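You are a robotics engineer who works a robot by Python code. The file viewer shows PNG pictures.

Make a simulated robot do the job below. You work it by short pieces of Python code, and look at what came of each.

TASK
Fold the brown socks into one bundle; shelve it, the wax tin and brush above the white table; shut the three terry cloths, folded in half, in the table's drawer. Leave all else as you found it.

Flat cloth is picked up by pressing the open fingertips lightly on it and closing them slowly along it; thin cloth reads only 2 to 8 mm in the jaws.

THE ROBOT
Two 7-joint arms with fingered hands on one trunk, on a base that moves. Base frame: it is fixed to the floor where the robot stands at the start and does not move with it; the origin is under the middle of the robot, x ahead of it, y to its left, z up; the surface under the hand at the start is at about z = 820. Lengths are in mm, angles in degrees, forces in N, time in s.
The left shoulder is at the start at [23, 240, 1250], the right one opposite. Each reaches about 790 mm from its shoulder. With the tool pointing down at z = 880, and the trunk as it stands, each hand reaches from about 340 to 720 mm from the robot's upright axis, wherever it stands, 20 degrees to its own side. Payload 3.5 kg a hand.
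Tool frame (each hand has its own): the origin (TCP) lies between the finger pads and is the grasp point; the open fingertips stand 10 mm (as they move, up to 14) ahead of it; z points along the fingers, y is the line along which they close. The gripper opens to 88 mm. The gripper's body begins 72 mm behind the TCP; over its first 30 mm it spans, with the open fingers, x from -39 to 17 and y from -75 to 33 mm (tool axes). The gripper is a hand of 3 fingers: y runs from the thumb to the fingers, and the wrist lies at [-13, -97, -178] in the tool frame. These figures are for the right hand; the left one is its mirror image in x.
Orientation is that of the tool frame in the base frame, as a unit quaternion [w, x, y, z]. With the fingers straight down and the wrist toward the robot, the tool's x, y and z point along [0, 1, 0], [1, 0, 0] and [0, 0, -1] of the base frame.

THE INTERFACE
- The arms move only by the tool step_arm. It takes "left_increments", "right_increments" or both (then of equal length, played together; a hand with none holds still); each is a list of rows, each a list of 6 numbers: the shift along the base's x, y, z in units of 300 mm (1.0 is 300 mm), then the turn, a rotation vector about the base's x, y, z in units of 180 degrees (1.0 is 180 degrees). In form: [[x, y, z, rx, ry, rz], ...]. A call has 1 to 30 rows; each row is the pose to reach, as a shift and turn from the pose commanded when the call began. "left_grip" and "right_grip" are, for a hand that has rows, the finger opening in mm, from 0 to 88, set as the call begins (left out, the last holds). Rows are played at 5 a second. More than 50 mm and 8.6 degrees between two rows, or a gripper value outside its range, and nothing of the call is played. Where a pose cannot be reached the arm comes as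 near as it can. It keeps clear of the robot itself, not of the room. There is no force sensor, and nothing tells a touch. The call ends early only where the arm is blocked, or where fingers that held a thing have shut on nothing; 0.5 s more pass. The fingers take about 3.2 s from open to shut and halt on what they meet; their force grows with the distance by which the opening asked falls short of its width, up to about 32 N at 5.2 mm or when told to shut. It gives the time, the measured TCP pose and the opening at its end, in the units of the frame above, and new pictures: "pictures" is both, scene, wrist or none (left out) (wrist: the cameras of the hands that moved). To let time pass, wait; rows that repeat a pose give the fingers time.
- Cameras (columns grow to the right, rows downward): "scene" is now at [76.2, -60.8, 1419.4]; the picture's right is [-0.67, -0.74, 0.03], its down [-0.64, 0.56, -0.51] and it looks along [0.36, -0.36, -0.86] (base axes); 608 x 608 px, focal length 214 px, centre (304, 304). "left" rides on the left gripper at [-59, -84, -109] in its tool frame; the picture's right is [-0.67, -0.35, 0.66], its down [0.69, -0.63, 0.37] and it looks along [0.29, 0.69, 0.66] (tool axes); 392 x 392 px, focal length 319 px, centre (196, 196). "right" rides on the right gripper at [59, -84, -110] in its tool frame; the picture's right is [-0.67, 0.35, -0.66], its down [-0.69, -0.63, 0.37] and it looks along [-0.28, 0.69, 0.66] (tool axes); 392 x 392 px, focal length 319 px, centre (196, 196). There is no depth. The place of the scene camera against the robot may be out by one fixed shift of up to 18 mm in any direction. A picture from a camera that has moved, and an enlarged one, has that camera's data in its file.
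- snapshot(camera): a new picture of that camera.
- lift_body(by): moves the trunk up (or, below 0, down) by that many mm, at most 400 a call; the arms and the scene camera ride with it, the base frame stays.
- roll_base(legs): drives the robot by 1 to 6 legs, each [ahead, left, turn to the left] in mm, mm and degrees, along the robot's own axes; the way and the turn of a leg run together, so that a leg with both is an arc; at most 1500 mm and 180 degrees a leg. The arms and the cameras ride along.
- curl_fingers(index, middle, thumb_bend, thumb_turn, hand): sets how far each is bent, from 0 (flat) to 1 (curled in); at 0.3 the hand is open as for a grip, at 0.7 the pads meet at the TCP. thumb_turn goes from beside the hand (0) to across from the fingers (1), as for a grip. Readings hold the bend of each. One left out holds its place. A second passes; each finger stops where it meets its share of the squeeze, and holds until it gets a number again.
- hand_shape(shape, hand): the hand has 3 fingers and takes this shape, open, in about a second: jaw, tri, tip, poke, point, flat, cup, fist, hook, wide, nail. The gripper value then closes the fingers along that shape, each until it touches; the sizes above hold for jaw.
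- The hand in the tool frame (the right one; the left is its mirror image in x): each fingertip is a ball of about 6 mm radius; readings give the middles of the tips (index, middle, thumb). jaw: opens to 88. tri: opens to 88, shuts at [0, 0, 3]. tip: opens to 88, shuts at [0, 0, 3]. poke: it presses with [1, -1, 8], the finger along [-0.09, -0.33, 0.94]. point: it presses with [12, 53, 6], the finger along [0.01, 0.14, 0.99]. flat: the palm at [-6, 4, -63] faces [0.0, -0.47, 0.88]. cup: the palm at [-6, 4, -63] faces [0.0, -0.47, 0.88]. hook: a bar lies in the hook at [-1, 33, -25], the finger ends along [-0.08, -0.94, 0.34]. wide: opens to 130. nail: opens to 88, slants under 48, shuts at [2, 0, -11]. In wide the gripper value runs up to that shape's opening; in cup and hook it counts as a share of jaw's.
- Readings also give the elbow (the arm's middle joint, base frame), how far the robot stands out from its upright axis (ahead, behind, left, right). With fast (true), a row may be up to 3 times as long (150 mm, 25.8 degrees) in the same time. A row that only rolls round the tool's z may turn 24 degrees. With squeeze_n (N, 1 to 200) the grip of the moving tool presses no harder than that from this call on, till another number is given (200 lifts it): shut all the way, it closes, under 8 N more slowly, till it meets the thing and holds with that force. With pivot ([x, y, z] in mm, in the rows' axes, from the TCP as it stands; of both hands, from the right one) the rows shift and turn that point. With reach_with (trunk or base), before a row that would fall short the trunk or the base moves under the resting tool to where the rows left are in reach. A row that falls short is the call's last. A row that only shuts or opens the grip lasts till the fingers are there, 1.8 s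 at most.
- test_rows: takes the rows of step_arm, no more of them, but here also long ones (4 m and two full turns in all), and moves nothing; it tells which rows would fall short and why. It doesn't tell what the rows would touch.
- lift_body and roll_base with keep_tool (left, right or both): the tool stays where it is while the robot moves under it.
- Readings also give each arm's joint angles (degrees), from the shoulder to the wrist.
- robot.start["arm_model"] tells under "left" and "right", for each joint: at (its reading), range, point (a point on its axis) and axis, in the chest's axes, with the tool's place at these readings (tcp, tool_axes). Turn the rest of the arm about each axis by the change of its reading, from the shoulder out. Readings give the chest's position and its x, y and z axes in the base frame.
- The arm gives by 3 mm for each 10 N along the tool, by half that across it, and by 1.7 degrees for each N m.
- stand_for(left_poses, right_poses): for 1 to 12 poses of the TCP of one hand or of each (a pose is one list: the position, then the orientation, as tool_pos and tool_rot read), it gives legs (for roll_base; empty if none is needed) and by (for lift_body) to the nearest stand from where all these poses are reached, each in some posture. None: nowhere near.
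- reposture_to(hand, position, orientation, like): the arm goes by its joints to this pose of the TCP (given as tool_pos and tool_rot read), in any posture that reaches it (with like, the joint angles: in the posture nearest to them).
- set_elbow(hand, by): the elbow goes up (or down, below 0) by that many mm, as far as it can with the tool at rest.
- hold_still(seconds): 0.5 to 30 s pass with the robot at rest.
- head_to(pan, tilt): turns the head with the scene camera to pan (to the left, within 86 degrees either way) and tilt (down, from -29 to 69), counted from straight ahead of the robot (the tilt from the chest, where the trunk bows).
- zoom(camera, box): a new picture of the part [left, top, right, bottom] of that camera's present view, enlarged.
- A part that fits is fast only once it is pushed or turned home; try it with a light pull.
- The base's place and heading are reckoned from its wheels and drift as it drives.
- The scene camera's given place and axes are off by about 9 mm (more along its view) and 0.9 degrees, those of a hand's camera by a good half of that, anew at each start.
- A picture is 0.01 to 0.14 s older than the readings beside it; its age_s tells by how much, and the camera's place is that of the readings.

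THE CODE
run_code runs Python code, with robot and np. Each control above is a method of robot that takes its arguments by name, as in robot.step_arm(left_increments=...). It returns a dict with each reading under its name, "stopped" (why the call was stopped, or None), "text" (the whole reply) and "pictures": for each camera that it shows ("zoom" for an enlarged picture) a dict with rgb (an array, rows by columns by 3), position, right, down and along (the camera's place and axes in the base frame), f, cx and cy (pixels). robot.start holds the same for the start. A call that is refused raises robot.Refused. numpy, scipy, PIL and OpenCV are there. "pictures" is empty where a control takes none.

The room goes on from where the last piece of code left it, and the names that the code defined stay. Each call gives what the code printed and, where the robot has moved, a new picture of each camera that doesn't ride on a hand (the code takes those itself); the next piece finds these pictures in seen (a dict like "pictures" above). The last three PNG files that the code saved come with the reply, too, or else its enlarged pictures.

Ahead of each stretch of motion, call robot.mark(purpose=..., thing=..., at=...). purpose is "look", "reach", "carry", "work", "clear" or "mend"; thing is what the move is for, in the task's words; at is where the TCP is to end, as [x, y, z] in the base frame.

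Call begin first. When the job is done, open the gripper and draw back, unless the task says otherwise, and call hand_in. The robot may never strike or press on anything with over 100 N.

Request:
begin()

```text
The code runs in /workdir/runs/start0.
time: 0.0
left_tool_pos: [280.0, -9.6, 892.1]
left_tool_rot: [-0.001, 0.706, 0.708, 0.0]
left_finger_gap: 87.6
left_shape: jaw
left_bend: [0.3, 0.3, 0.3, 0.97]
left_fingertips: [[-4.5, 48.7, 1.6], [9.2, 49.9, 3.0], [0.2, -50.4, 1.4]]
left_joint angles: [-1.3, -1.9, -53.7, 121.7, 6.1, -116.5, 80.9]
left_elbow: [20.0, 207.0, 950.0]
right_tool_pos: [295.7, -393.5, 922.7]
right_tool_rot: [0.0, 0.706, 0.708, 0.0]
right_finger_gap: 87.6
right_shape: jaw
right_bend: [0.3, 0.3, 0.3, 0.97]
right_fingertips: [[5.5, 49.7, 2.0], [-9.3, 50.2, 3.8], [0.1, -50.1, 1.0]]
right_joint angles: [-26.7, 96.0, -12.3, 132.7, 31.7, -41.3, 85.8]
right_elbow: [12.0, -542.0, 1273.0]
trunk travel left (down, up): [-326.0, 128.0]
robot x, y, heading: [0.7, 0.3, 0.1]
stands out: [360.0, 230.0, 300.0, 610.0]
chest position: [-15.8, -2.1, 1250.9]
chest axes: [[0.999, 0.0001, -0.0457], [0.0, 1.0, 0.0017], [0.0457, -0.0017, 0.999]]
head pan, tilt: [-42.3, 57.0]
at 0 s; pictures: scene
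```

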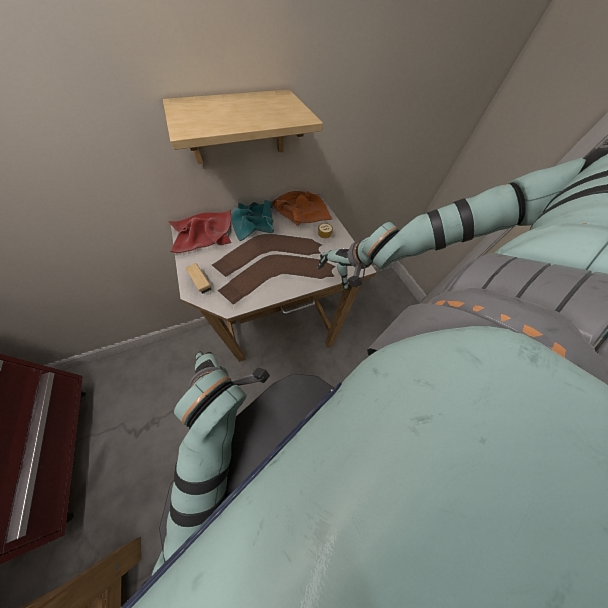

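```python
import numpy as np, json
print({k:v for k,v in robot.start.items() if k not in ('pictures','text')})
s=robot.start['pictures']['scene']
print({k:v for k,v in s.items() if k!='rgb'})
z=robot.zoom(camera='scene',box=[150,160,390,400])
print({k:v for k,v in z['pictures']['zoom'].items() if k!='rgb'}, z['pictures']['zoom']['rgb'].shape)
z2=robot.zoom(camera='scene',box=[150,60,350,260])
```

```text
{'stopped': None, 'time': 0.0, 'left_tool_pos': [280.0, -9.6, 892.1], 'left_tool_rot': [-0.001, 0.706, 0.708, 0.0], 'left_finger_gap': 87.6, 'left_shape': 'jaw', 'left_bend': [0.3, 0.3, 0.3, 0.97], 'left_fingertips': [[-4.5, 48.7, 1.6], [9.2, 49.9, 3.0], [0.2, -50.4, 1.4]], 'left_joint angles': [-1.3, -1.9, -53.7, 121.7, 6.1, -116.5, 80.9], 'left_elbow': [20.0, 207.0, 950.0], 'right_tool_pos': [295.7, -393.5, 922.7], 'right_tool_rot': [0.0, 0.706, 0.708, 0.0], 'right_finger_gap': 87.6, 'right_shape': 'jaw', 'right_bend': [0.3, 0.3, 0.3, 0.97], 'right_fingertips': [[5.5, 49.7, 2.0], [-9.3, 50.2, 3.8], [0.1, -50.1, 1.0]], 'right_joint angles': [-26.7, 96.0, -12.3, 132.7, 31.7, -41.3, 85.8], 'right_elbow': [12.0, -542.0, 1273.0], 'trunk travel left (down, up)': [-326.0, 128.0], 'robot x, y, heading': [0.7, 0.3, 0.1], 'stands out': [360.0, 230.0, 300.0, 610.0], 'chest position': [-15.8, -2.1, 1250.9], 'chest axes': [[0.999, 0.0001, -0.0457], [0.0, 1.0, 0.0017], [0.0457, -0.0017, 0.999]], 'head pan, tilt': [-42.3, 57.0], 'arm_model': {'left': {'at': [-1.34, -1.9, -53.74, 121.69, 6.1, -116.5, 80.9], 'range': [[-66.0, 170.0], [-23.0, 147.0], [-147.0, 147.0], [2.0, 144.0], [-164.0, 164.0], [-164.0, 164.0], [-172.0, 172.0]], 'point': [[39.5, 175.2, 0.9], [39.0, 242.5, 0.8], [37.1, 239.4, -89.5], [49.7, 208.9, -299.7], [105.8, 135.1, -274.8], [206.8, 6.0, -170.3], [241.8, 6.1, -212.7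]], 'axis': [[0.0, -0.9558, -0.2939], [0.9997, 0.0068, -0.022], [0.0217, 0.0349, 0.9992], [-0.8017, -0.5965, 0.0383], [-0.5197, 0.664, -0.5376], [-0.9774, -0.14, -0.1584], [-0.6366, -0.0009, 0.7712]], 'slides': [False, False, False, False, False, False, False], 'tcp': [311.5, -6.5, -343.7], 'tool_axes': [[-0.0029, 1.0, -0.0012], [0.999, 0.003, 0.0443], [0.0443, -0.0011, -0.999]]}, 'right': {'at': [-26.71, 95.99, -12.25, 132.65, 31.65, -41.32, 85.8], 'range': [[-66.0, 170.0], [-23.0, 147.0], [-147.0, 147.0], [2.0, 144.0], [-164.0, 164.0], [-164.0, 164.0], [-172.0, 172.0]], 'point': [[39.4, -170.9, 1.5], [30.5, -237.6, 3.6], [22.6, -326.9, 15.0], [26.7, -539.4, 23.9], [98.0, -511.9, -34.1], [220.9, -402.7, -137.7], [256.0, -402.8, -180.1]], 'axis': [[-0.0002, -0.9548, 0.2972], [-0.8935, 0.1336, 0.4288], [-0.0874, -0.9882, 0.1259], [0.6201, 0.0449, 0.7832], [0.6326, 0.5618, -0.5331], [0.9843, -0.0613, 0.1653], [0.6375, -0.0013, -0.7705]], 'slides': [False, False, False, False, False, False, False], 'tcp': [325.8, -390.4, -311.0], 'tool_axes': [[-0.0017, 1.0, -0.003], [0.999, 0.0018, 0.0454], [0.0454, -0.003, -0.999]]}}}
{'position': array([  76.2,  -60.8, 1419.4]), 'right': array([-0.6719, -0.7401,  0.0295]), 'down': array([-0.6449,  0.5649, -0.5148]), 'along': array([ 0.3643, -0.3649, -0.8568]), 'f': 213.5, 'cx': 304.0, 'cy': 304.0, 'age_s': 0.081}
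{'position': array([  76.2,  -60.8, 1419.4]), 'right': array([-0.6719, -0.7401,  0.0295]), 'down': array([-0.6449,  0.5649, -0.5148]), 'along': array([ 0.3643, -0.3649, -0.8568]), 'f': 540.8, 'cx': 390.1, 'cy': 364.8, 'age_s': 0.081} (608, 608, 3)
at 0 s; pictures: 002_zoom.png, 003_zoom.png
```

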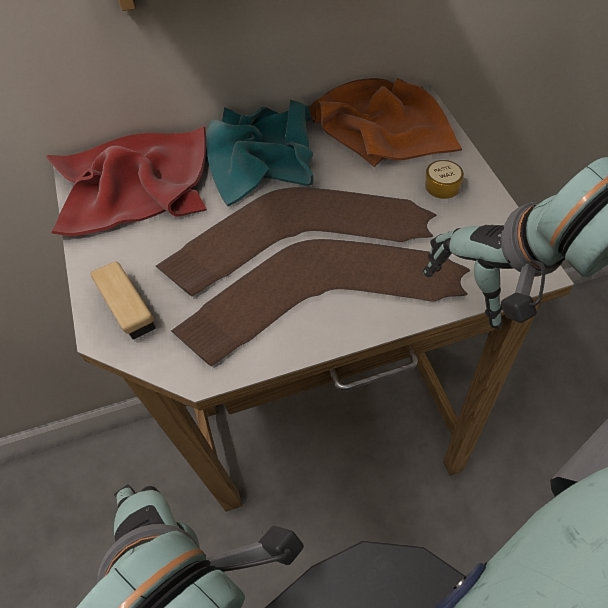

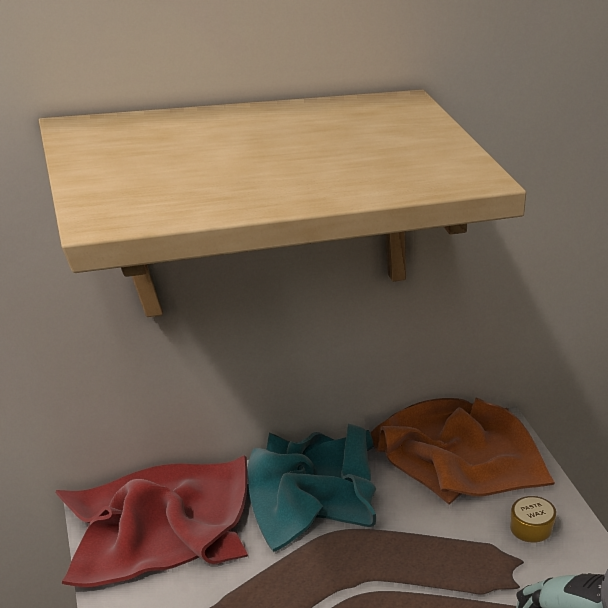

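```python
from PIL import Image, ImageDraw
import cv2
from scipy.spatial.transform import Rotation as Rot
np.set_printoptions(precision=1,suppress=True,linewidth=150)
def ray(p,u,v):
    d=np.array(p['along'])+np.array(p['right'])*(u-p['cx'])/p['f']+np.array(p['down'])*(v-p['cy'])/p['f']
    return np.array(p['position'],float),d/np.linalg.norm(d)
def bp(p,u,v,z=820):
    o,d=ray(p,u,v); return o+d*(z-o[2])/d[2]
def proj(p,X):
    d=np.array(X,float)-np.array(p['position']); a=d@np.array(p['along'])
    return np.array([p['cx']+p['f']*(d@np.array(p['right']))/a,p['cy']+p['f']*(d@np.array(p['down']))/a])
def tri(*obs):
    A=np.zeros((3,3));b=np.zeros(3)
    for p,u,v in obs:
        o,d=ray(p,u,v);M=np.eye(3)-np.outer(d,d);A+=M;b+=M@o
    X=np.linalg.solve(A,b)
    return X,[float(np.linalg.norm(np.cross(X-ray(p,u,v)[0],ray(p,u,v)[1]))) for p,u,v in obs]
Z1=z['pictures']['zoom'];Z2=z2['pictures']['zoom']
for n,(u,v) in dict(t1=(77,351),t2=(195,402),t3=(574,285),t4=(53,165),t5=(430,87),sockAcuff1=(156,266),sockAcuff2=(193,296),sockAtoe=(432,225),sockBcuff1=(171,332),sockBcuff2=(212,366),sockBtoe=(465,280),tin=(444,185),brush=(122,300),red=(130,180),teal=(260,160),orange=(385,120),h1=(340,388),h2=(415,364)).items():
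    print(n,bp(Z1,u,v))
def topview(p,x0,x1,y0,y1,z=820,sc=1.2,name=None,grid=50):
    # picture up = +x, picture left=+y
    W=int((y1-y0)*sc);H=int((x1-x0)*sc)
    uu,vv=np.meshgrid(np.arange(W),np.arange(H))
    X=np.stack([x1-vv/sc,y1-uu/sc,np.full(uu.shape,z)],-1)-np.array(p['position'])
    a=X@np.array(p['along'])
    mu=(p['cx']+p['f']*(X@np.array(p['right']))/a).astype(np.float32);mv=(p['cy']+p['f']*(X@np.array(p['down']))/a).astype(np.float32)
    im=Image.fromarray(cv2.remap(np.ascontiguousarray(p['rgb']),mu,mv,cv2.INTER_CUBIC));d=ImageDraw.Draw(im,'RGBA')
    for x in range(int(np.ceil(x0/grid)*grid),int(x1),grid):
        d.line([(0,(x1-x)*sc),(W,(x1-x)*sc)],fill=(0,255,255,70));d.text((2,(x1-x)*sc),str(x),fill=(255,255,0))
    for y in range(int(np.ceil(y0/grid)*grid),int(y1),grid):
        d.line([((y1-y)*sc,0),((y1-y)*sc,H)],fill=(0,255,255,70));d.text(((y1-y)*sc+2,2),str(y),fill=(255,255,0))
    if name: im.save(name)
    return im
topview(Z1,150,950,-800,50,name='top.png')
```

```text
t1 [612.2 -26.6 820. ]
t2 [ 449.5 -100.   820. ]
t3 [ 255.8 -605.1  820. ]
t4 [ 970. -159.  820.]
t5 [ 732.3 -781.6  820. ]
sockAcuff1 [ 673.6 -175.   820. ]
sockAcuff2 [ 592.8 -185.6  820. ]
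sockAtoe [ 474.1 -532.9  820. ]
sockBcuff1 [ 559.7 -131.9  820. ]
sockBcuff2 [ 479.7 -143.6  820. ]
sockBtoe [ 365.3 -492.5  820. ]
tin [ 525.5 -610.8  820. ]
brush [ 649.6 -109.4  820. ]
red [ 859.1 -235.   820. ]
teal [ 766.3 -419.9  820. ]
orange [ 712.6 -650.2  820. ]
h1 [ 347.4 -245.8  820. ]
h2 [ 310.7 -341.2  820. ]
at 0 s; pictures: top.png
```

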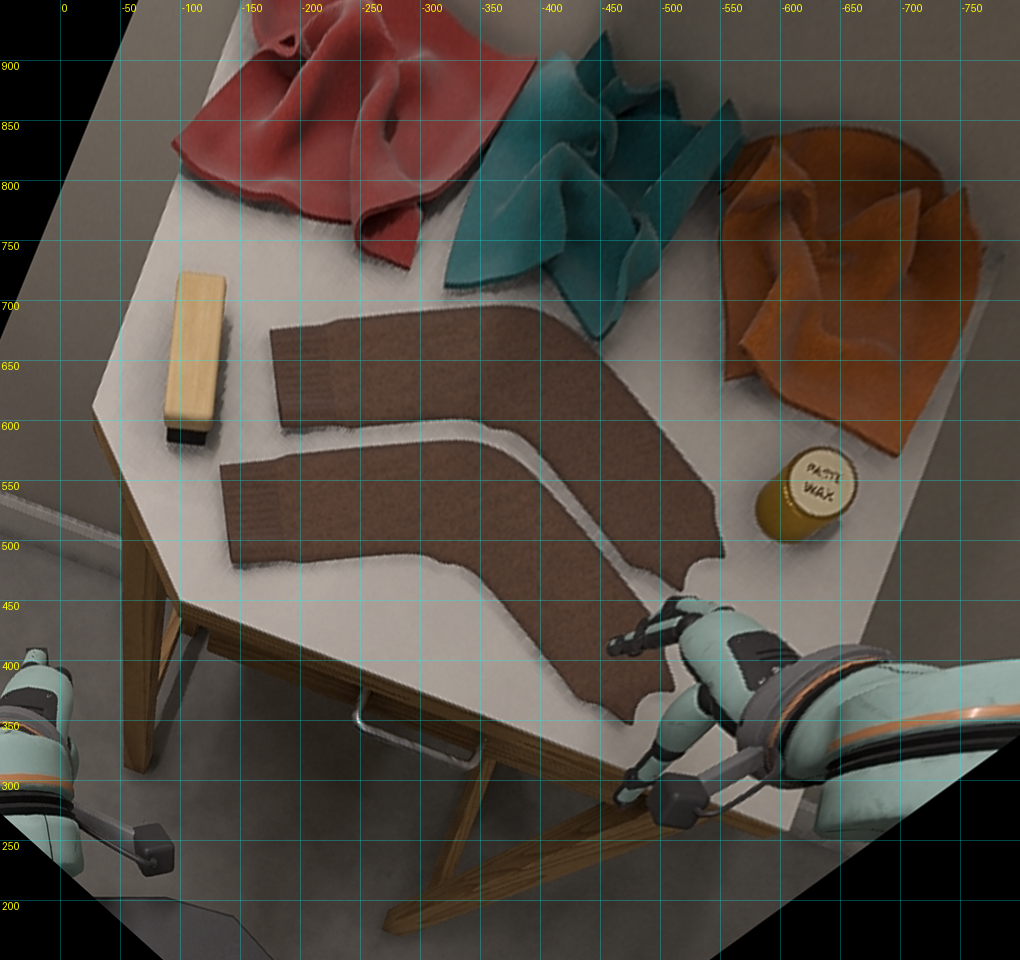

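```python
a=robot.zoom(camera='scene',box=[163,170,263,270])
b=robot.zoom(camera='scene',box=[235,160,335,260])
c=robot.zoom(camera='scene',box=[215,235,365,385])
A0=a['pictures']['zoom'];B0=b['pictures']['zoom'];C0=c['pictures']['zoom']
```

```text
at 0 s; pictures: 004_zoom.png, 005_zoom.png, 006_zoom.png
```

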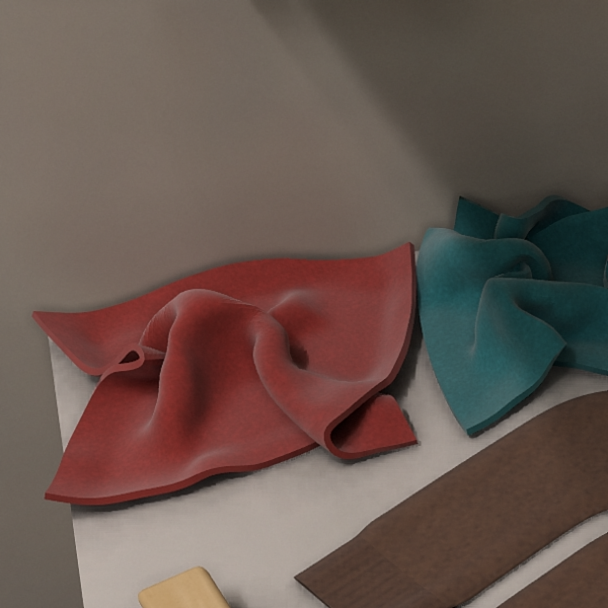

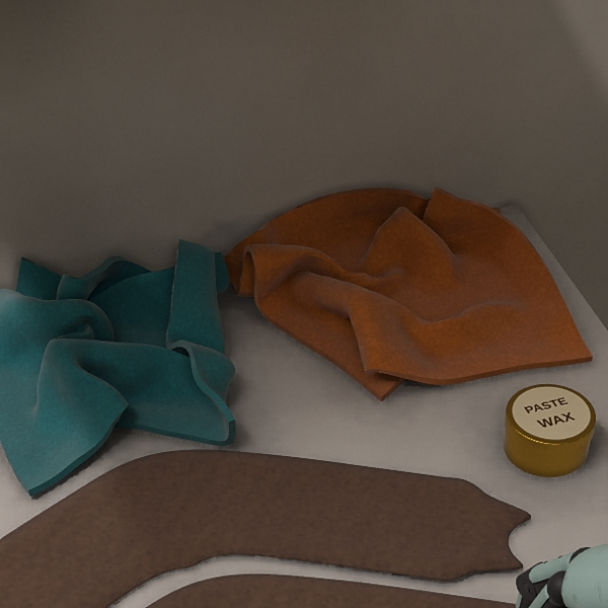

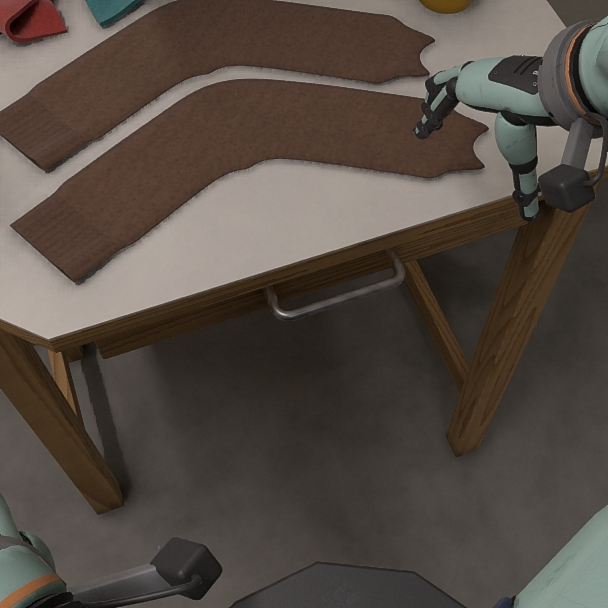

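```python
L0=robot.snapshot(camera='left')['pictures']['left'];R0=robot.snapshot(camera='right')['pictures']['right']
def save(p,name,sc=2):
    im=Image.fromarray(p['rgb']); im.resize((int(im.width*sc),int(im.height*sc)),Image.LANCZOS).save(name)
save(L0,'l.png');save(R0,'r.png')
for p in (L0,R0): print({k:v for k,v in p.items() if k!='rgb'})
```

```text
{'position': array([ 196. ,  -69.1, 1001.8]), 'right': array([-0.3, -0.7, -0.7]), 'down': array([-0.6,  0.7, -0.4]), 'along': array([ 0.7,  0.3, -0.7]), 'f': 318.6, 'cx': 196.0, 'cy': 196.0, 'age_s': 0.088}
{'position': array([ 213. , -334.7, 1032.3]), 'right': array([ 0.4, -0.7,  0.7]), 'down': array([-0.6, -0.7, -0.4]), 'along': array([ 0.7, -0.3, -0.7]), 'f': 318.6, 'cx': 196.0, 'cy': 196.0, 'age_s': 0.096}
at 0 s; pictures: l.png, r.png
```

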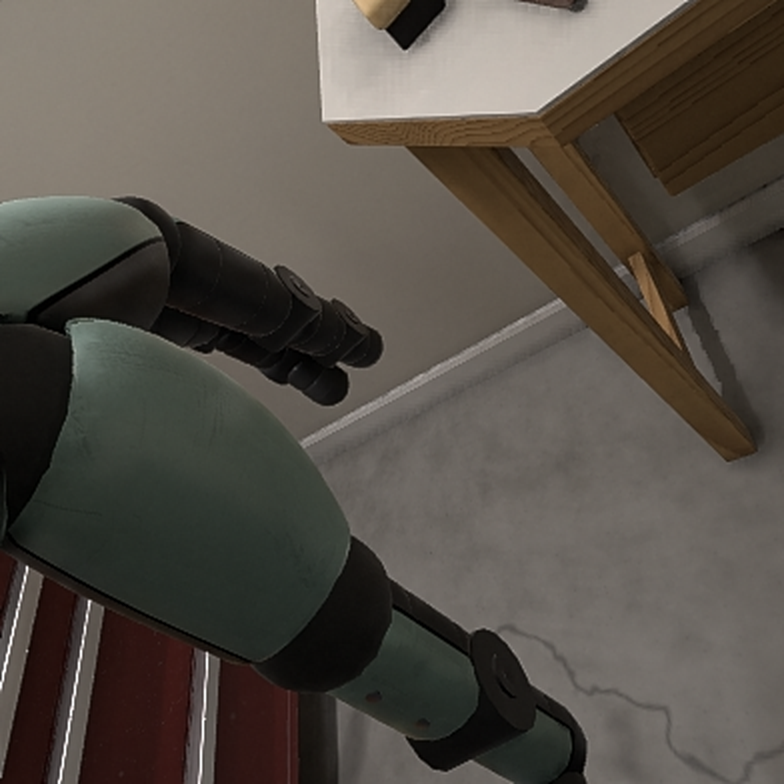

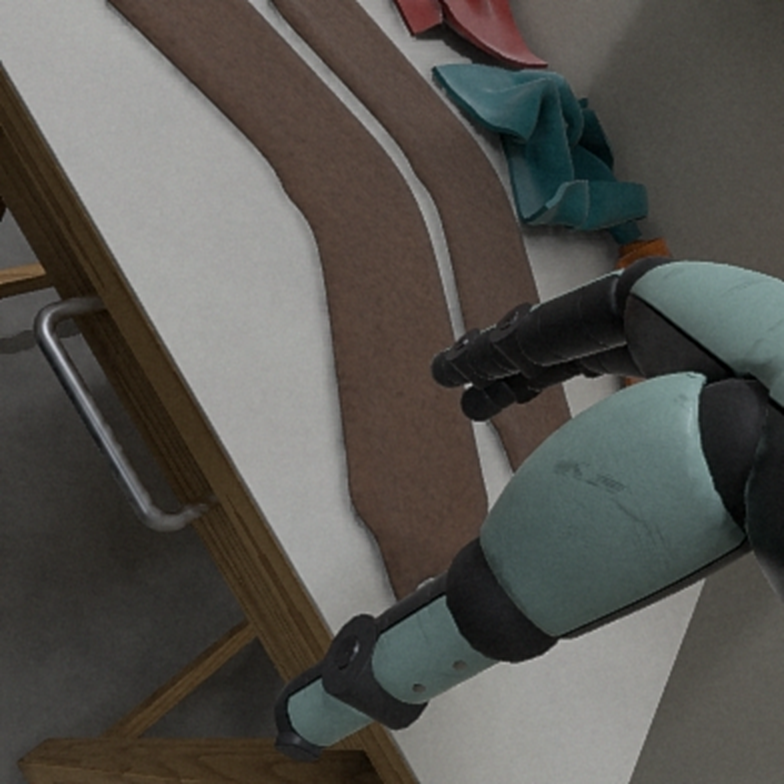

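```python
np.set_printoptions(precision=2,suppress=True,linewidth=150)
print('t1',tri((Z1,77,351),(L0,323/2,121/2)))
print('t2',tri((Z1,195,402),(L0,538/2,113/2)))
print('teal corner',tri((B0,30,492),(R0,433/2,68/2)))
print('red corner',tri((A0,417,440),(R0,412/2,36/2)))
print('handle left bend',tri((C0,280,315),(R0,42/2,325/2)))
print('handle right bend',tri((C0,401,277),(R0,160/2,520/2)))
print('drawer lower left',tri((C0,104,357),(L0,672/2,196/2)))
print('leg foot',tri((Z1,226,511),(L0,728/2,461/2)))
for u,v in [(0,65),(200,420),(410,784)]: print(bp(R0,u/2,v/2))
for u,v in [(323,121),(538,113),(690,0),(316,0)]: print(bp(L0,u/2,v/2))
print(bp(R0,632/2,784/2),bp(R0,703/2,580/2))
# shelf guess
for zz in (1100,1150,1200):
    print(zz,[bp(Z2,u,v,zz) for u,v in [(39,118),(424,90),(525,191),(63,248)]])
```

```text
t1 (array([613.75, -33.2 , 818.92]), [6.720742434147593, 6.720742434147581])
t2 (array([ 447.71, -107.74,  819.07]), [8.000376879708522, 8.000376879708519])
teal corner (array([ 711.71, -322.41,  821.88]), [2.238845115513681, 2.2388451155135947])
red corner (array([ 731.2 , -294.87,  816.57]), [1.6975052834214686, 1.6975052834215232])
handle left bend (array([ 402.32, -282.73,  703.58]), [0.3924880986328492, 0.39248809863285433])
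handle right bend (array([ 354.63, -392.57,  714.73]), [1.8354328974891159, 1.835432897489108])
drawer lower left (array([ 482.35, -145.17,  679.95]), [8.461833062581217, 8.461833062581151])
leg foot (array([ 802.  ,  -47.6 , -436.84]), [9.802248787152843, 9.802248787152823])
[ 406.74 -218.67  820.  ]
[ 349.07 -362.12  820.  ]
[ 290.69 -512.42  820.  ]
[611.91 -40.06 820.  ]
[ 443.5  -115.04  820.  ]
[ 420.09 -178.    820.  ]
[762.48 -95.74 820.  ]
[ 359.08 -653.42  820.  ] [ 534.46 -719.33  820.  ]
1100 [array([1272.18, -411.11, 1100.  ]), array([1064.66, -884.87, 1100.  ]), array([ 728.92, -756.6 , 1100.  ]), array([ 918.07, -280.53, 1100.  ])]
1150 [array([1084.96, -356.27, 1150.  ]), array([ 909.92, -755.87, 1150.  ]), array([ 626.74, -647.68, 1150.  ]), array([ 786.28, -246.13, 1150.  ])]
1200 [array([ 897.73, -301.43, 1200.  ]), array([ 755.18, -626.86, 1200.  ]), array([ 524.56, -538.75, 1200.  ]), array([ 654.49, -211.73, 1200.  ])]
at 0 s; pictures: none, as the robot has not moved
```

```python
TH=np.radians(-21.0)
RT=Rot.from_euler('z',TH).as_matrix()   # table->base
def T2B(p): return RT@np.array(p,float)
def B2T(p): return RT.T@np.array(p,float)
S0=s
for n,(u,v,zz) in dict(bb1=(50,368,0),bb2=(200,322,0),bbR1=(392,268,0),bbR2=(420,300,0),basefront=(294,374,300),basefront0=(294,374,200),cab=(82,376,700),cabfoot=(70,520,0),wood=(140,538,750),footL=(241,359,0),footR=(330,346,0),corner_top=(550,0,1400)).items():
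    print(n,B2T(bp(S0,u,v,zz)))
q=robot.zoom(camera='scene',box=[350,0,608,330])
q=robot.zoom(camera='scene',box=[0,308,300,608])
```

```text
bb1 [ 988.93 1309.85    0.  ]
bb2 [992.15 387.61   0.  ]
bbR1 [  949.43 -1235.84     0.  ]
bbR2 [  586.89 -1262.31     0.  ]
basefront [ 337.15 -105.03  300.  ]
basefront0 [ 358.97 -111.78  200.  ]
cab [483.46 552.68 700.  ]
cabfoot [ 147.04 1088.8     0.  ]
wood [ 31.36 355.54 750.  ]
footL [619.74 171.27   0.  ]
footR [ 492.24 -423.97    0.  ]
corner_top [ 352.03 -397.94 1400.  ]
at 0 s; pictures: 009_zoom.png, 010_zoom.png
```

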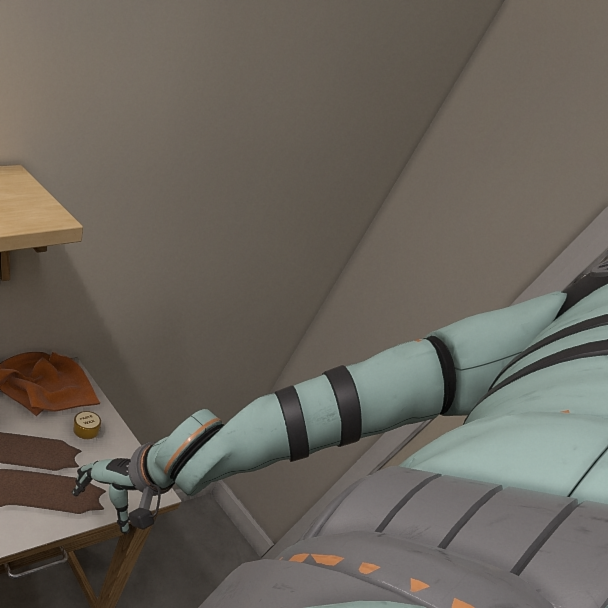

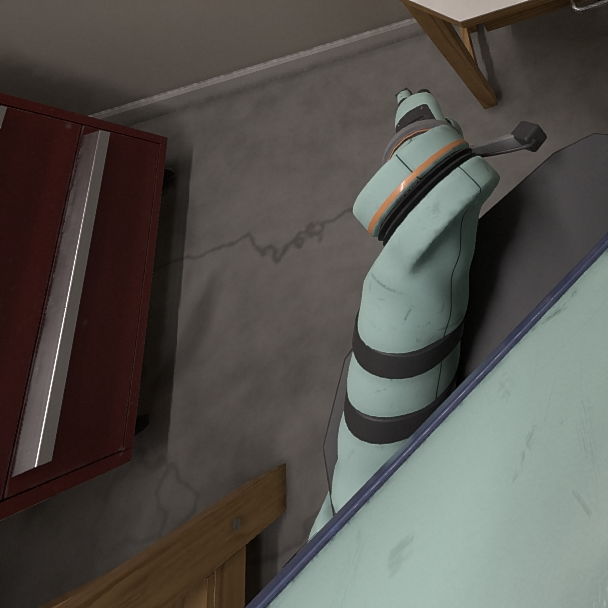

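```python
Q=q['pictures']['zoom']
for zz in (200,300,400):
    print(zz,[bp(Z1,u,v,zz)[:2].round() for u,v in [(268,605),(365,543),(430,553),(455,585)]],[bp(Q,u,v,zz)[:2].round() for u,v in [(352,352),(323,452),(330,505)]])
def bpT(p,u,v,z=820): return B2T(bp(p,u,v,z))
def projT(p,X): return proj(p,T2B(X))
def tview(p,d0=430,d1=1000,l0=-500,l1=220,z=820,sc=1.5,name=None,grid=50):
    W=int((l1-l0)*sc);H=int((d1-d0)*sc)
    uu,vv=np.meshgrid(np.arange(W),np.arange(H))
    X=np.stack([d1-vv/sc,l1-uu/sc,np.full(uu.shape,z)],-1)@RT.T-np.array(p['position'])
    a=X@np.array(p['along']);a=np.where(a<1,1e-3,a)
    mu=(p['cx']+p['f']*(X@np.array(p['right']))/a).astype(np.float32);mv=(p['cy']+p['f']*(X@np.array(p['down']))/a).astype(np.float32)
    im=Image.fromarray(cv2.remap(np.ascontiguousarray(p['rgb']),mu,mv,cv2.INTER_CUBIC));d=ImageDraw.Draw(im,'RGBA')
    for x in range(int(np.ceil(d0/grid)*grid),int(d1),grid):
        d.line([(0,(d1-x)*sc),(W,(d1-x)*sc)],fill=(0,255,255,60));d.text((2,(d1-x)*sc),str(x),fill=(255,255,0))
    for y in range(int(np.ceil(l0/grid)*grid),int(l1),grid):
        d.line([((l1-y)*sc,0),((l1-y)*sc,H)],fill=(0,255,255,60));d.text(((l1-y)*sc+2,2),str(y),fill=(255,255,0))
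    if name: im.save(name)
    return im
tview(Z1,name='top.png');
```

```text
200 [array([333.,  -2.]), array([ 293., -232.]), array([ 183., -324.]), array([ 100., -317.])] [array([299., 460.]), array([191., 570.]), array([112., 591.])]
300 [array([311.,  -6.]), array([ 275., -218.]), array([ 174., -302.]), array([  98., -296.])] [array([280., 418.]), array([181., 519.]), array([109., 537.])]
400 [array([290., -11.]), array([ 258., -204.]), array([ 165., -281.]), array([  96., -275.])] [array([262., 375.]), array([172., 467.]), array([106., 484.])]
at 0 s; pictures: top.png
```

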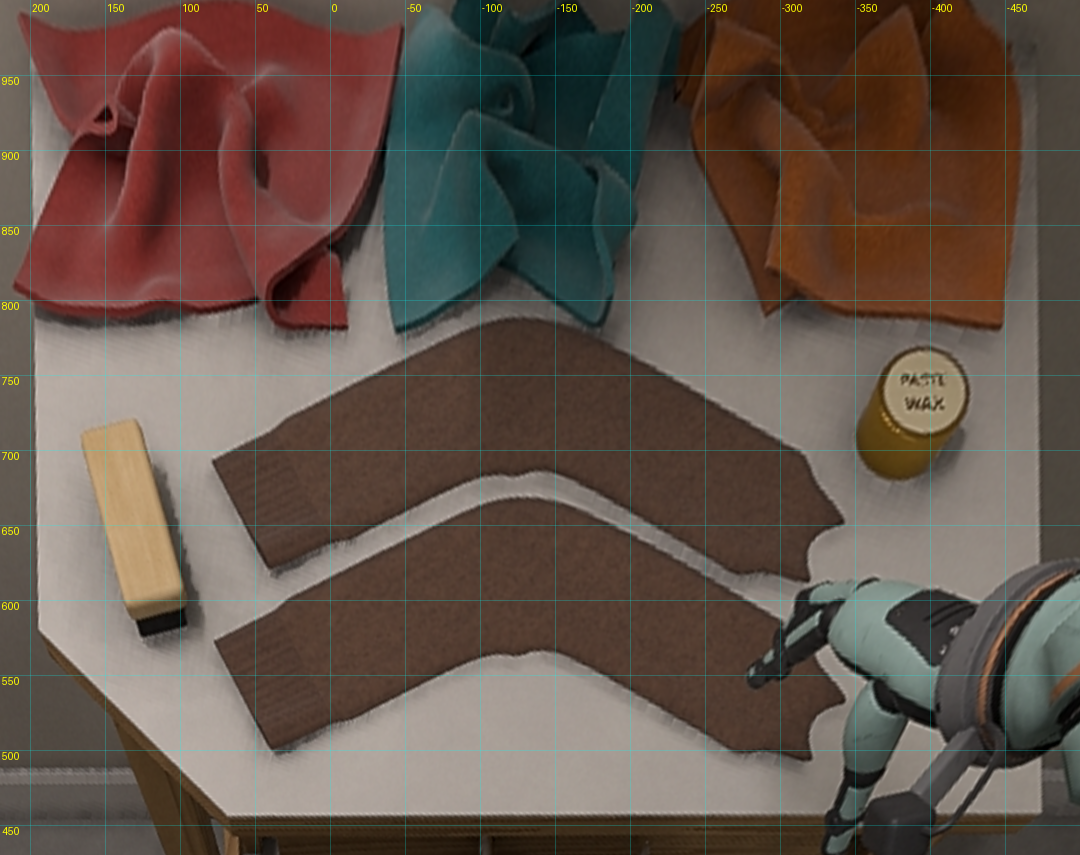

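```python
ST=dict(robot.start)
def upd(r,show=True):
    global ST
    ST.update({k:v for k,v in r.items() if k!='pictures'})
    if show: status(r)
    return r
def status(r=None):
    r=ST if r is None else r
    s_='t=%.1f stop=%s'%(ST['time'],r.get('stopped'))
    for h in ('left','right'):
        s_+=' | %s T%s gap %.1f'%(h[0].upper(),B2T(ST[h+'_tool_pos']).round(1),ST[h+'_finger_gap'])
    print(s_)
def baseT():
    x,y,h=ST['robot x, y, heading']; p=B2T([x,y,0]); return p[0],p[1],h-np.degrees(TH)
def drive_to(d,l,hd=0,**kw):
    x,y,h=ST['robot x, y, heading']
    tgt=T2B([d,l,0])[:2]-np.array([x,y]); hr=np.radians(h)
    loc=np.array([[np.cos(hr),np.sin(hr)],[-np.sin(hr),np.cos(hr)]])@tgt
    th=np.radians(hd)+TH-hr
    if abs(th)>1e-4:
        V=np.array([[np.sin(th),-(1-np.cos(th))],[1-np.cos(th),np.sin(th)]])/th
        loc=np.linalg.solve(V,loc)
    r=robot.roll_base(legs=[[float(loc[0]),float(loc[1]),float(np.degrees(th))]],**kw)
    upd(r); print('base T',np.round(baseT(),1)); return r
robot.mark(purpose='reach',thing='brown socks',at=T2B([680,-135,830]).tolist())
r=drive_to(130,-135)
print(r['text'])
r=upd(robot.head_to(pan=0,tilt=45))
S1=r['pictures']['scene']
```

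```text
t=2.1 stop=None | L T[ 411.1 -148.7  892.1] gap 87.6 | R T[ 426.  -532.7  922.2] gap 87.8
base T [ 132.1 -140.5    0.1]
time: 2.1
left_tool_pos: [330.5, -286.1, 892.1]
left_tool_rot: [-0.002, 0.824, 0.567, 0.001]
left_finger_gap: 87.6
left_shape: jaw
left_bend: [0.3, 0.3, 0.3, 0.97]
left_fingertips: [[-4.5, 48.7, 1.6], [9.2, 49.9, 3.0], [0.2, -50.4, 1.4]]
left_joint angles: [-1.4, -1.9, -53.7, 121.7, 6.1, -116.6, 80.8]
left_elbow: [166.0, 10.0, 950.0]
right_tool_pos: [206.8, -650.0, 922.2]
right_tool_rot: [-0.001, 0.824, 0.566, 0.0]
right_finger_gap: 87.8
right_shape: jaw
right_bend: [0.3, 0.3, 0.3, 0.97]
right_fingertips: [[5.5, 49.7, 2.0], [-9.3, 50.2, 3.8], [0.1, -50.1, 1.0]]
right_joint angles: [-26.8, 96.0, -12.2, 132.7, 31.7, -41.3, 85.8]
right_elbow: [-111.0, -686.0, 1273.0]
trunk travel left (down, up): [-326.0, 128.0]
robot x, y, heading: [73.0, -178.5, -20.9]
stands out: [360.0, 260.0, 300.0, 610.0]
chest position: [56.9, -173.4, 1250.9]
chest axes: [[0.9322, -0.3591, -0.0461], [0.3596, 0.9331, 0.0027], [0.042, -0.0191, 0.9989]]
head pan, tilt: [-42.3, 57.0]
t=3.6 stop=None | L T[ 410.6 -147.9  892.2] gap 87.6 | R T[ 425.6 -531.8  922.5] gap 87.8
at 4 s; pictures: scene
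```

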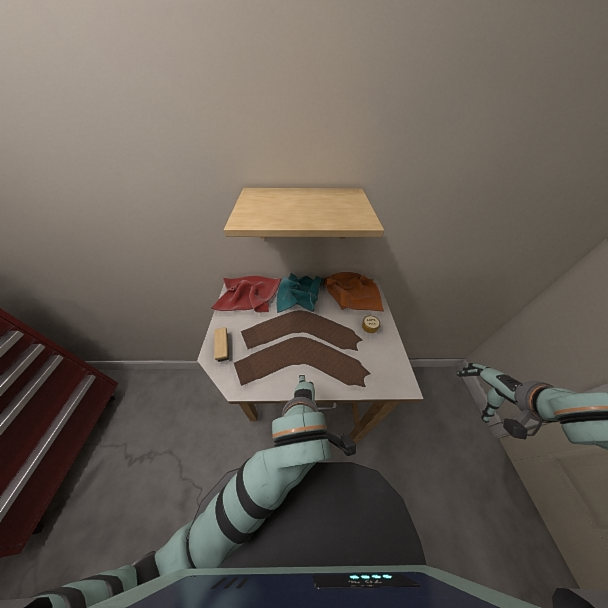

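```python
def zoom(box,cam='scene'): return robot.zoom(camera=cam,box=box)['pictures']['zoom']
Z3=zoom([190,200,430,440]); Z4=zoom([214,160,394,340])
print(B2T(Z3['position']),B2T(Z3['along']),B2T(Z3['right']))
tview(Z3,name='top.png'); save(Z3,'z3.png',1.6); save(Z4,'z4.png',1)
```

```text
[ 246.5  -140.71 1437.5 ] [ 0.67 -0.   -0.74] [-0. -1. -0.]
at 4 s; pictures: top.png, z3.png, z4.png
```

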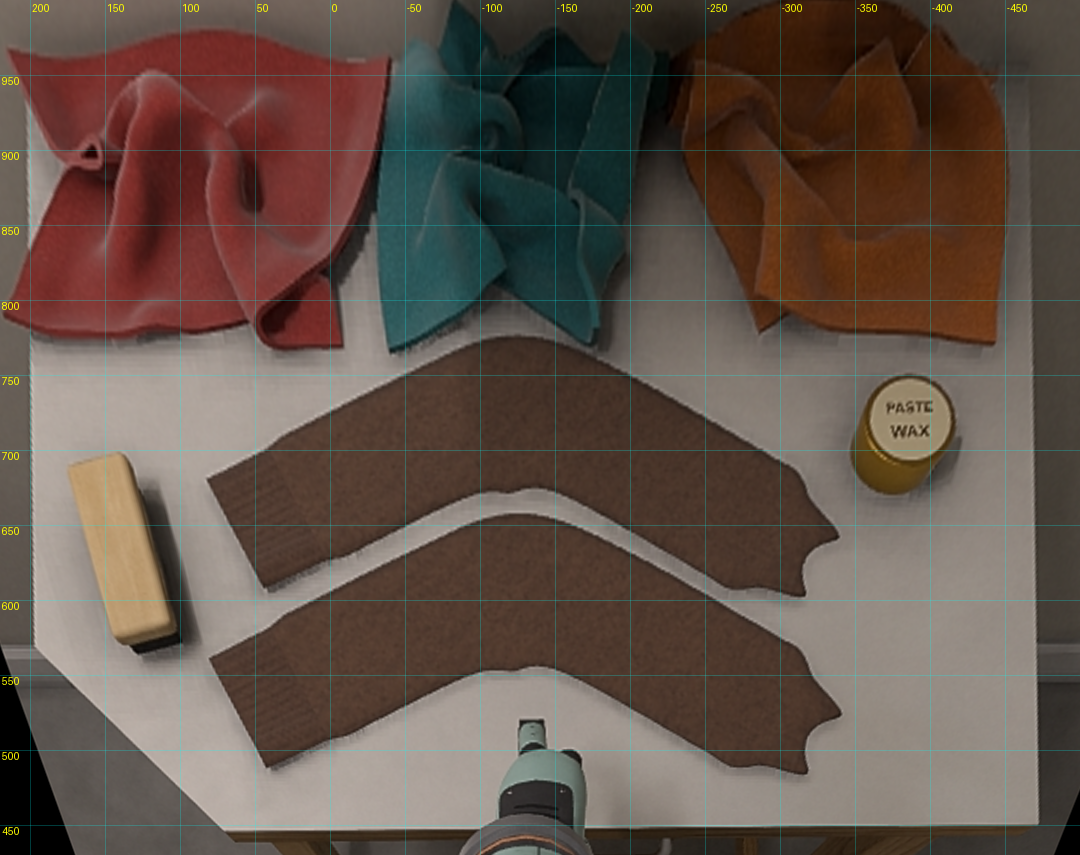

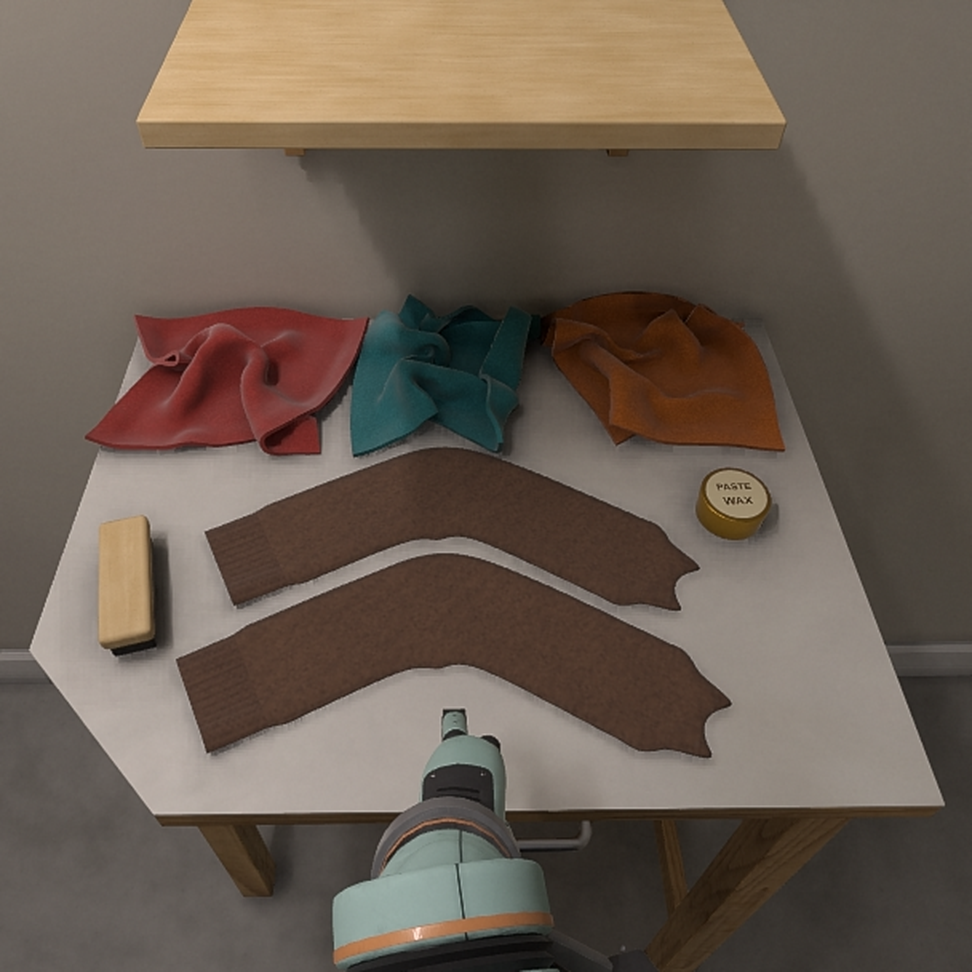

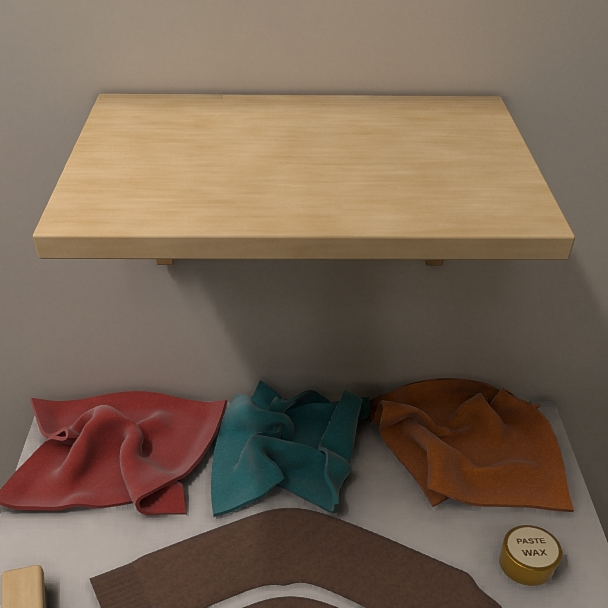

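```python
def triT(*o):
    X,e=tri(*o); return B2T(X).round(1),round(e[0],1)
for n,a_,b_ in [('BL',(39,118),(100,94)),('BR',(424,90),(501,97)),('FR',(525,191),(575,238)),('FL',(63,248),(33,236)),('FLlow',(73,272),(39,258))]:
    print(n,triT((Z2,*a_),(Z4,*b_)))
print('t2',triT((Z1,195,402),(Z3,156/1.6,814/1.6)),'t3',triT((Z1,574,285),(Z3,944/1.6,805/1.6)),'t1',triT((Z1,77,351),(Z3,29/1.6,651/1.6)))
L1=robot.snapshot(camera='left')['pictures']['left'];R1=robot.snapshot(camera='right')['pictures']['right']
def Rof(h): 
    w,x,y,z_=ST[h+'_tool_rot']; return Rot.from_quat([x,y,z_,w]).as_matrix()
def tips(h): return np.array(ST[h+'_tool_pos'])+np.array(ST[h+'_fingertips'])@Rof(h).T
def overlay(p,pts,name,sc=1.5):
    im=Image.fromarray(p['rgb']); im=im.resize((int(im.width*sc),int(im.height*sc)),Image.LANCZOS); d=ImageDraw.Draw(im)
    for X in pts:
        u,v=proj(p,X)*sc; d.ellipse([u-3,v-3,u+3,v+3],outline=(255,0,0))
    im.save(name)
Zr=zoom([440,340,550,450])
overlay(Zr,tips('right'),'zr.png',1)
tview(L1,name='tl.png'); tview(R1,name='tr.png',l0=-700,l1=0);
```

```text
BL (array([ 929.5,   38.2, 1202.6]), 1.8)
BR (array([ 923.8, -313.7, 1200.6]), 1.3)
FR (array([ 683.4, -317. , 1198.9]), 1.6)
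FL (array([ 686.4,   36.5, 1199.5]), 0.8)
FLlow (array([ 684.4,   36.3, 1185.1]), 1.2)
t2 (array([440.2,  62.6, 843.3]), 1.7) t3 (array([ 446.4, -462.8,  834.9]), 0.6) t1 (array([553. , 180.7, 852.4]), 1.9)
at 4 s; pictures: zr.png, tl.png, tr.png
```

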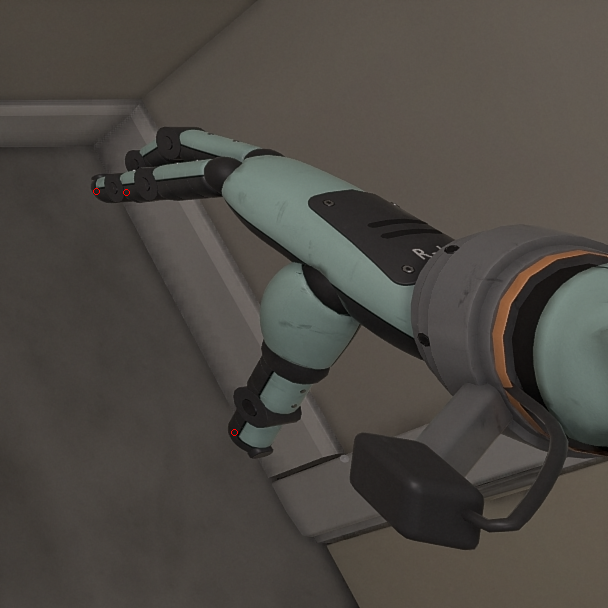

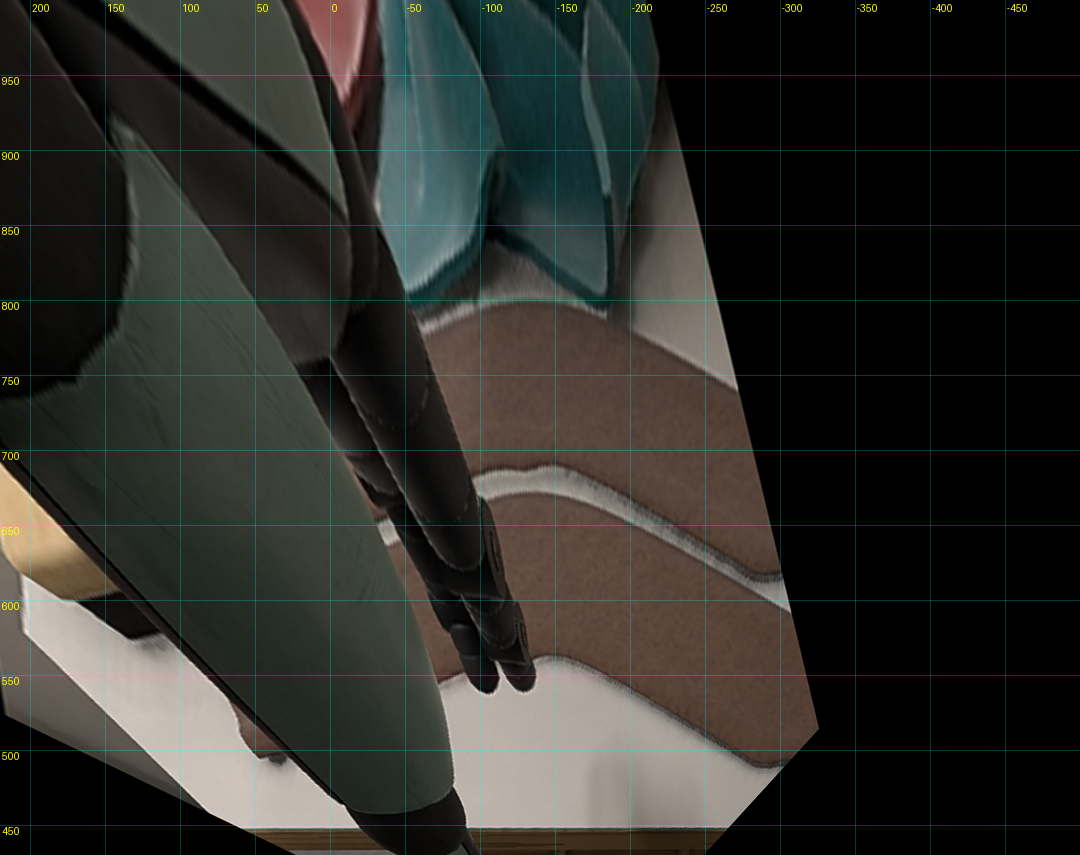

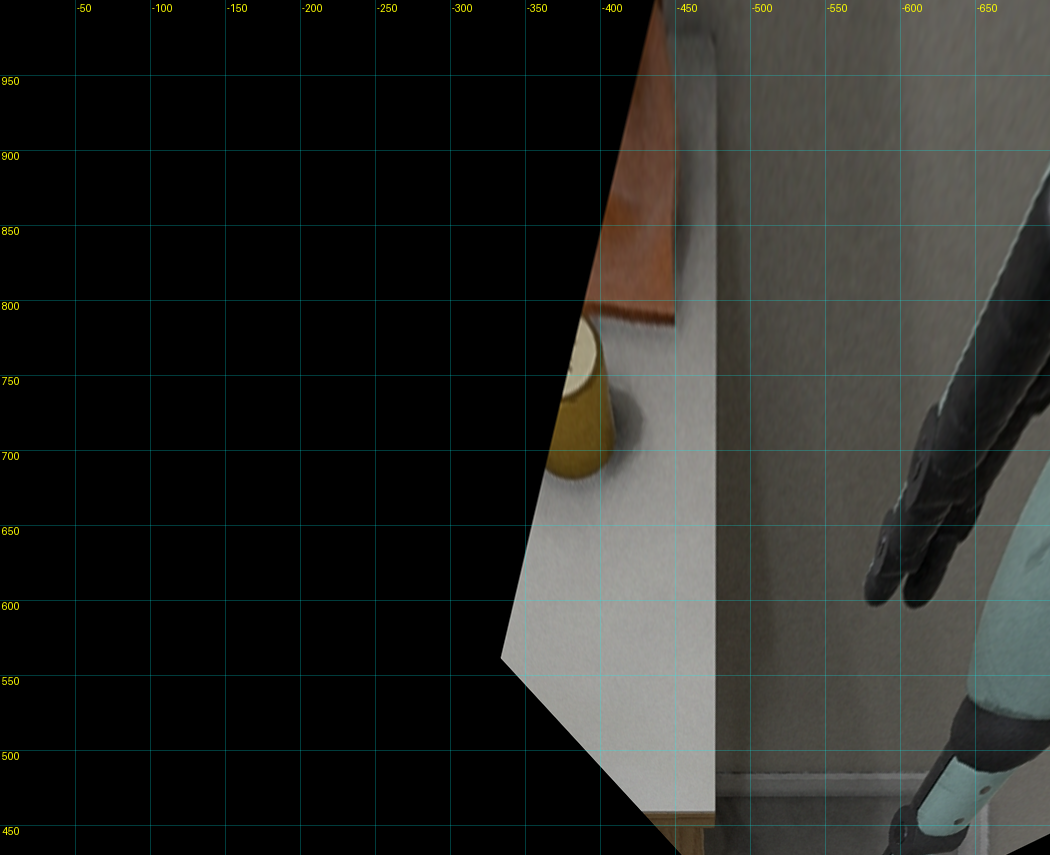

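```python
from scipy.spatial.transform import Slerp
from scipy.interpolate import PchipInterpolator
R00=np.array([[0,1,0],[1,0,0],[0,0,-1]],float).T
def ori(yaw=0,pitch=0,roll=0):
    return (Rot.from_euler('z',yaw,degrees=True)*Rot.from_euler('y',-pitch,degrees=True)*Rot.from_euler('x',roll,degrees=True)).as_matrix()@R00
CMD={}
def meas(h): return B2T(ST[h+'_tool_pos']),RT.T@Rof(h)
def sync(*hs):
    for h in hs or ('left','right'): CMD[h]=meas(h)
sync()
def path(h,wps,smooth=True):
    P=[CMD[h][0]];Rs=[CMD[h][1]]
    for w in wps:
        if isinstance(w,tuple): p,R_=w
        else: p,R_=w,None
        P.append(np.array(p,float));Rs.append(R_)
    P=np.array(P)
    # fill missing orientations by distance
    cd=np.r_[0,np.cumsum(np.linalg.norm(np.diff(P,axis=0),axis=1)+1e-6)]
    idx=[i for i,R_ in enumerate(Rs) if R_ is not None]
    if idx[-1]!=len(Rs)-1: Rs[-1]=Rs[idx[-1]];idx.append(len(Rs)-1)
    sl=Slerp(cd[idx],Rot.from_matrix([Rs[i] for i in idx]));RR=sl(cd)
    ang=np.degrees((RR[1:]*RR[:-1].inv()).magnitude())
    seg=np.maximum(np.linalg.norm(np.diff(P,axis=0),axis=1),ang*5.8)+1e-3
    s_=np.r_[0,np.cumsum(seg)]
    if smooth and len(P)>2: f=PchipInterpolator(s_,P,axis=0)
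    else: f=lambda t: np.stack([np.interp(t,s_,P[:,k]) for k in range(3)],-1)
    return f,Slerp(s_,RR),s_[-1]
def plan(left=None,right=None,v=40,n=None,hold=0,smooth=True,ease=True):
    ps={h:path(h,w,smooth) for h,w in (('left',left),('right',right)) if w is not None}
    N=n or max(1,int(np.ceil(max(p[2] for p in ps.values())/v*(1.15 if ease else 1))))
    while True:
        t=np.arange(1,N+1)/N
        if ease and N>3: t=0.7*t+0.3*(0.5-0.5*np.cos(np.pi*t))
        out={};ok=True
        for h,(f,sl,L) in ps.items():
            tt=np.clip(t*L,0,L);P=f(tt);RR=sl(tt)
            PP=np.vstack([CMD[h][0],P]);R2=Rot.concatenate([Rot.from_matrix(CMD[h][1]),RR])
            if np.linalg.norm(np.diff(PP,axis=0),axis=1).max()>49 or np.degrees((R2[1:]*R2[:-1].inv()).magnitude()).max()>8.4: ok=False
            out[h]=[(P[i],RR[i].as_matrix()) for i in range(N)]+[(P[-1],RR[-1].as_matrix())]*hold
        if ok: return out
        N+=1
def rows_of(h,poses):
    p0,R_0=CMD[h]
    return [list(map(float,np.r_[RT@(p-p0)/300,RT@Rot.from_matrix(R_@R_0.T).as_rotvec()/np.pi])) for p,R_ in poses]
PIC={}
def play(pl,lg=None,rg=None,pics=None,show=True,**kw):
    N=len(next(iter(pl.values())));i=0
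    while i<N:
        j=min(N,i+30);a={h+'_increments':rows_of(h,ps[i:j]) for h,ps in pl.items()}
        if lg is not None and i==0: a['left_grip']=lg
        if rg is not None and i==0: a['right_grip']=rg
        if pics and j==N: a['pictures']=pics
        r=robot.step_arm(**a,**kw);upd(r,False)
        for h,ps in pl.items(): CMD[h]=ps[j-1]
        PIC.update(r['pictures'])
        if r['stopped']:
            print('STOPPED',r['stopped']); sync(*pl.keys()); break
        i=j
    if show:
        status(r)
        for h in pl:
            p,R_=meas(h); print('  ',h,'err',(p-CMD[h][0]).round(1),'rot %.1f'%np.degrees(Rot.from_matrix(R_@CMD[h][1].T).magnitude()),'elbow',B2T(ST[h+'_elbow']).round(),'q',np.round(ST[h+'_joint angles']).astype(int).tolist())
    return r
def move(left=None,right=None,v=40,n=None,hold=0,smooth=True,ease=True,**kw):
    return play(plan(left,right,v,n,hold,smooth,ease),**kw)
def test(left=None,right=None,v=45,**kw):
    pl=plan(left,right,v,**kw)
    a={h+'_increments':rows_of(h,ps[::-1][::max(1,int(np.ceil(len(ps)/30)))][::-1]) for h,ps in pl.items()}
    r=robot.test_rows(**a); print(r['text']); return r
def mark(purpose,thing,at): robot.mark(purpose=purpose,thing=thing,at=[float(x) for x in T2B(at)])
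OL=ori(-62);OR=ori(60)
r=test(left=[[560,-30,915],([659,33,865],OL)],right=[[560,-390,925],([648,-281,865],OR)])
```

```text
every row is in reach
left fingertips at the last pose, as now bent (base frame): [[628.0, -254.0, 864.0], [642.0, -253.0, 863.0], [621.0, -155.0, 865.0]]
right fingertips at the last pose, as now bent (base frame): [[539.0, -459.0, 865.0], [549.0, -469.0, 864.0], [465.0, -525.0, 865.0]]
at 4 s; pictures: scene
```

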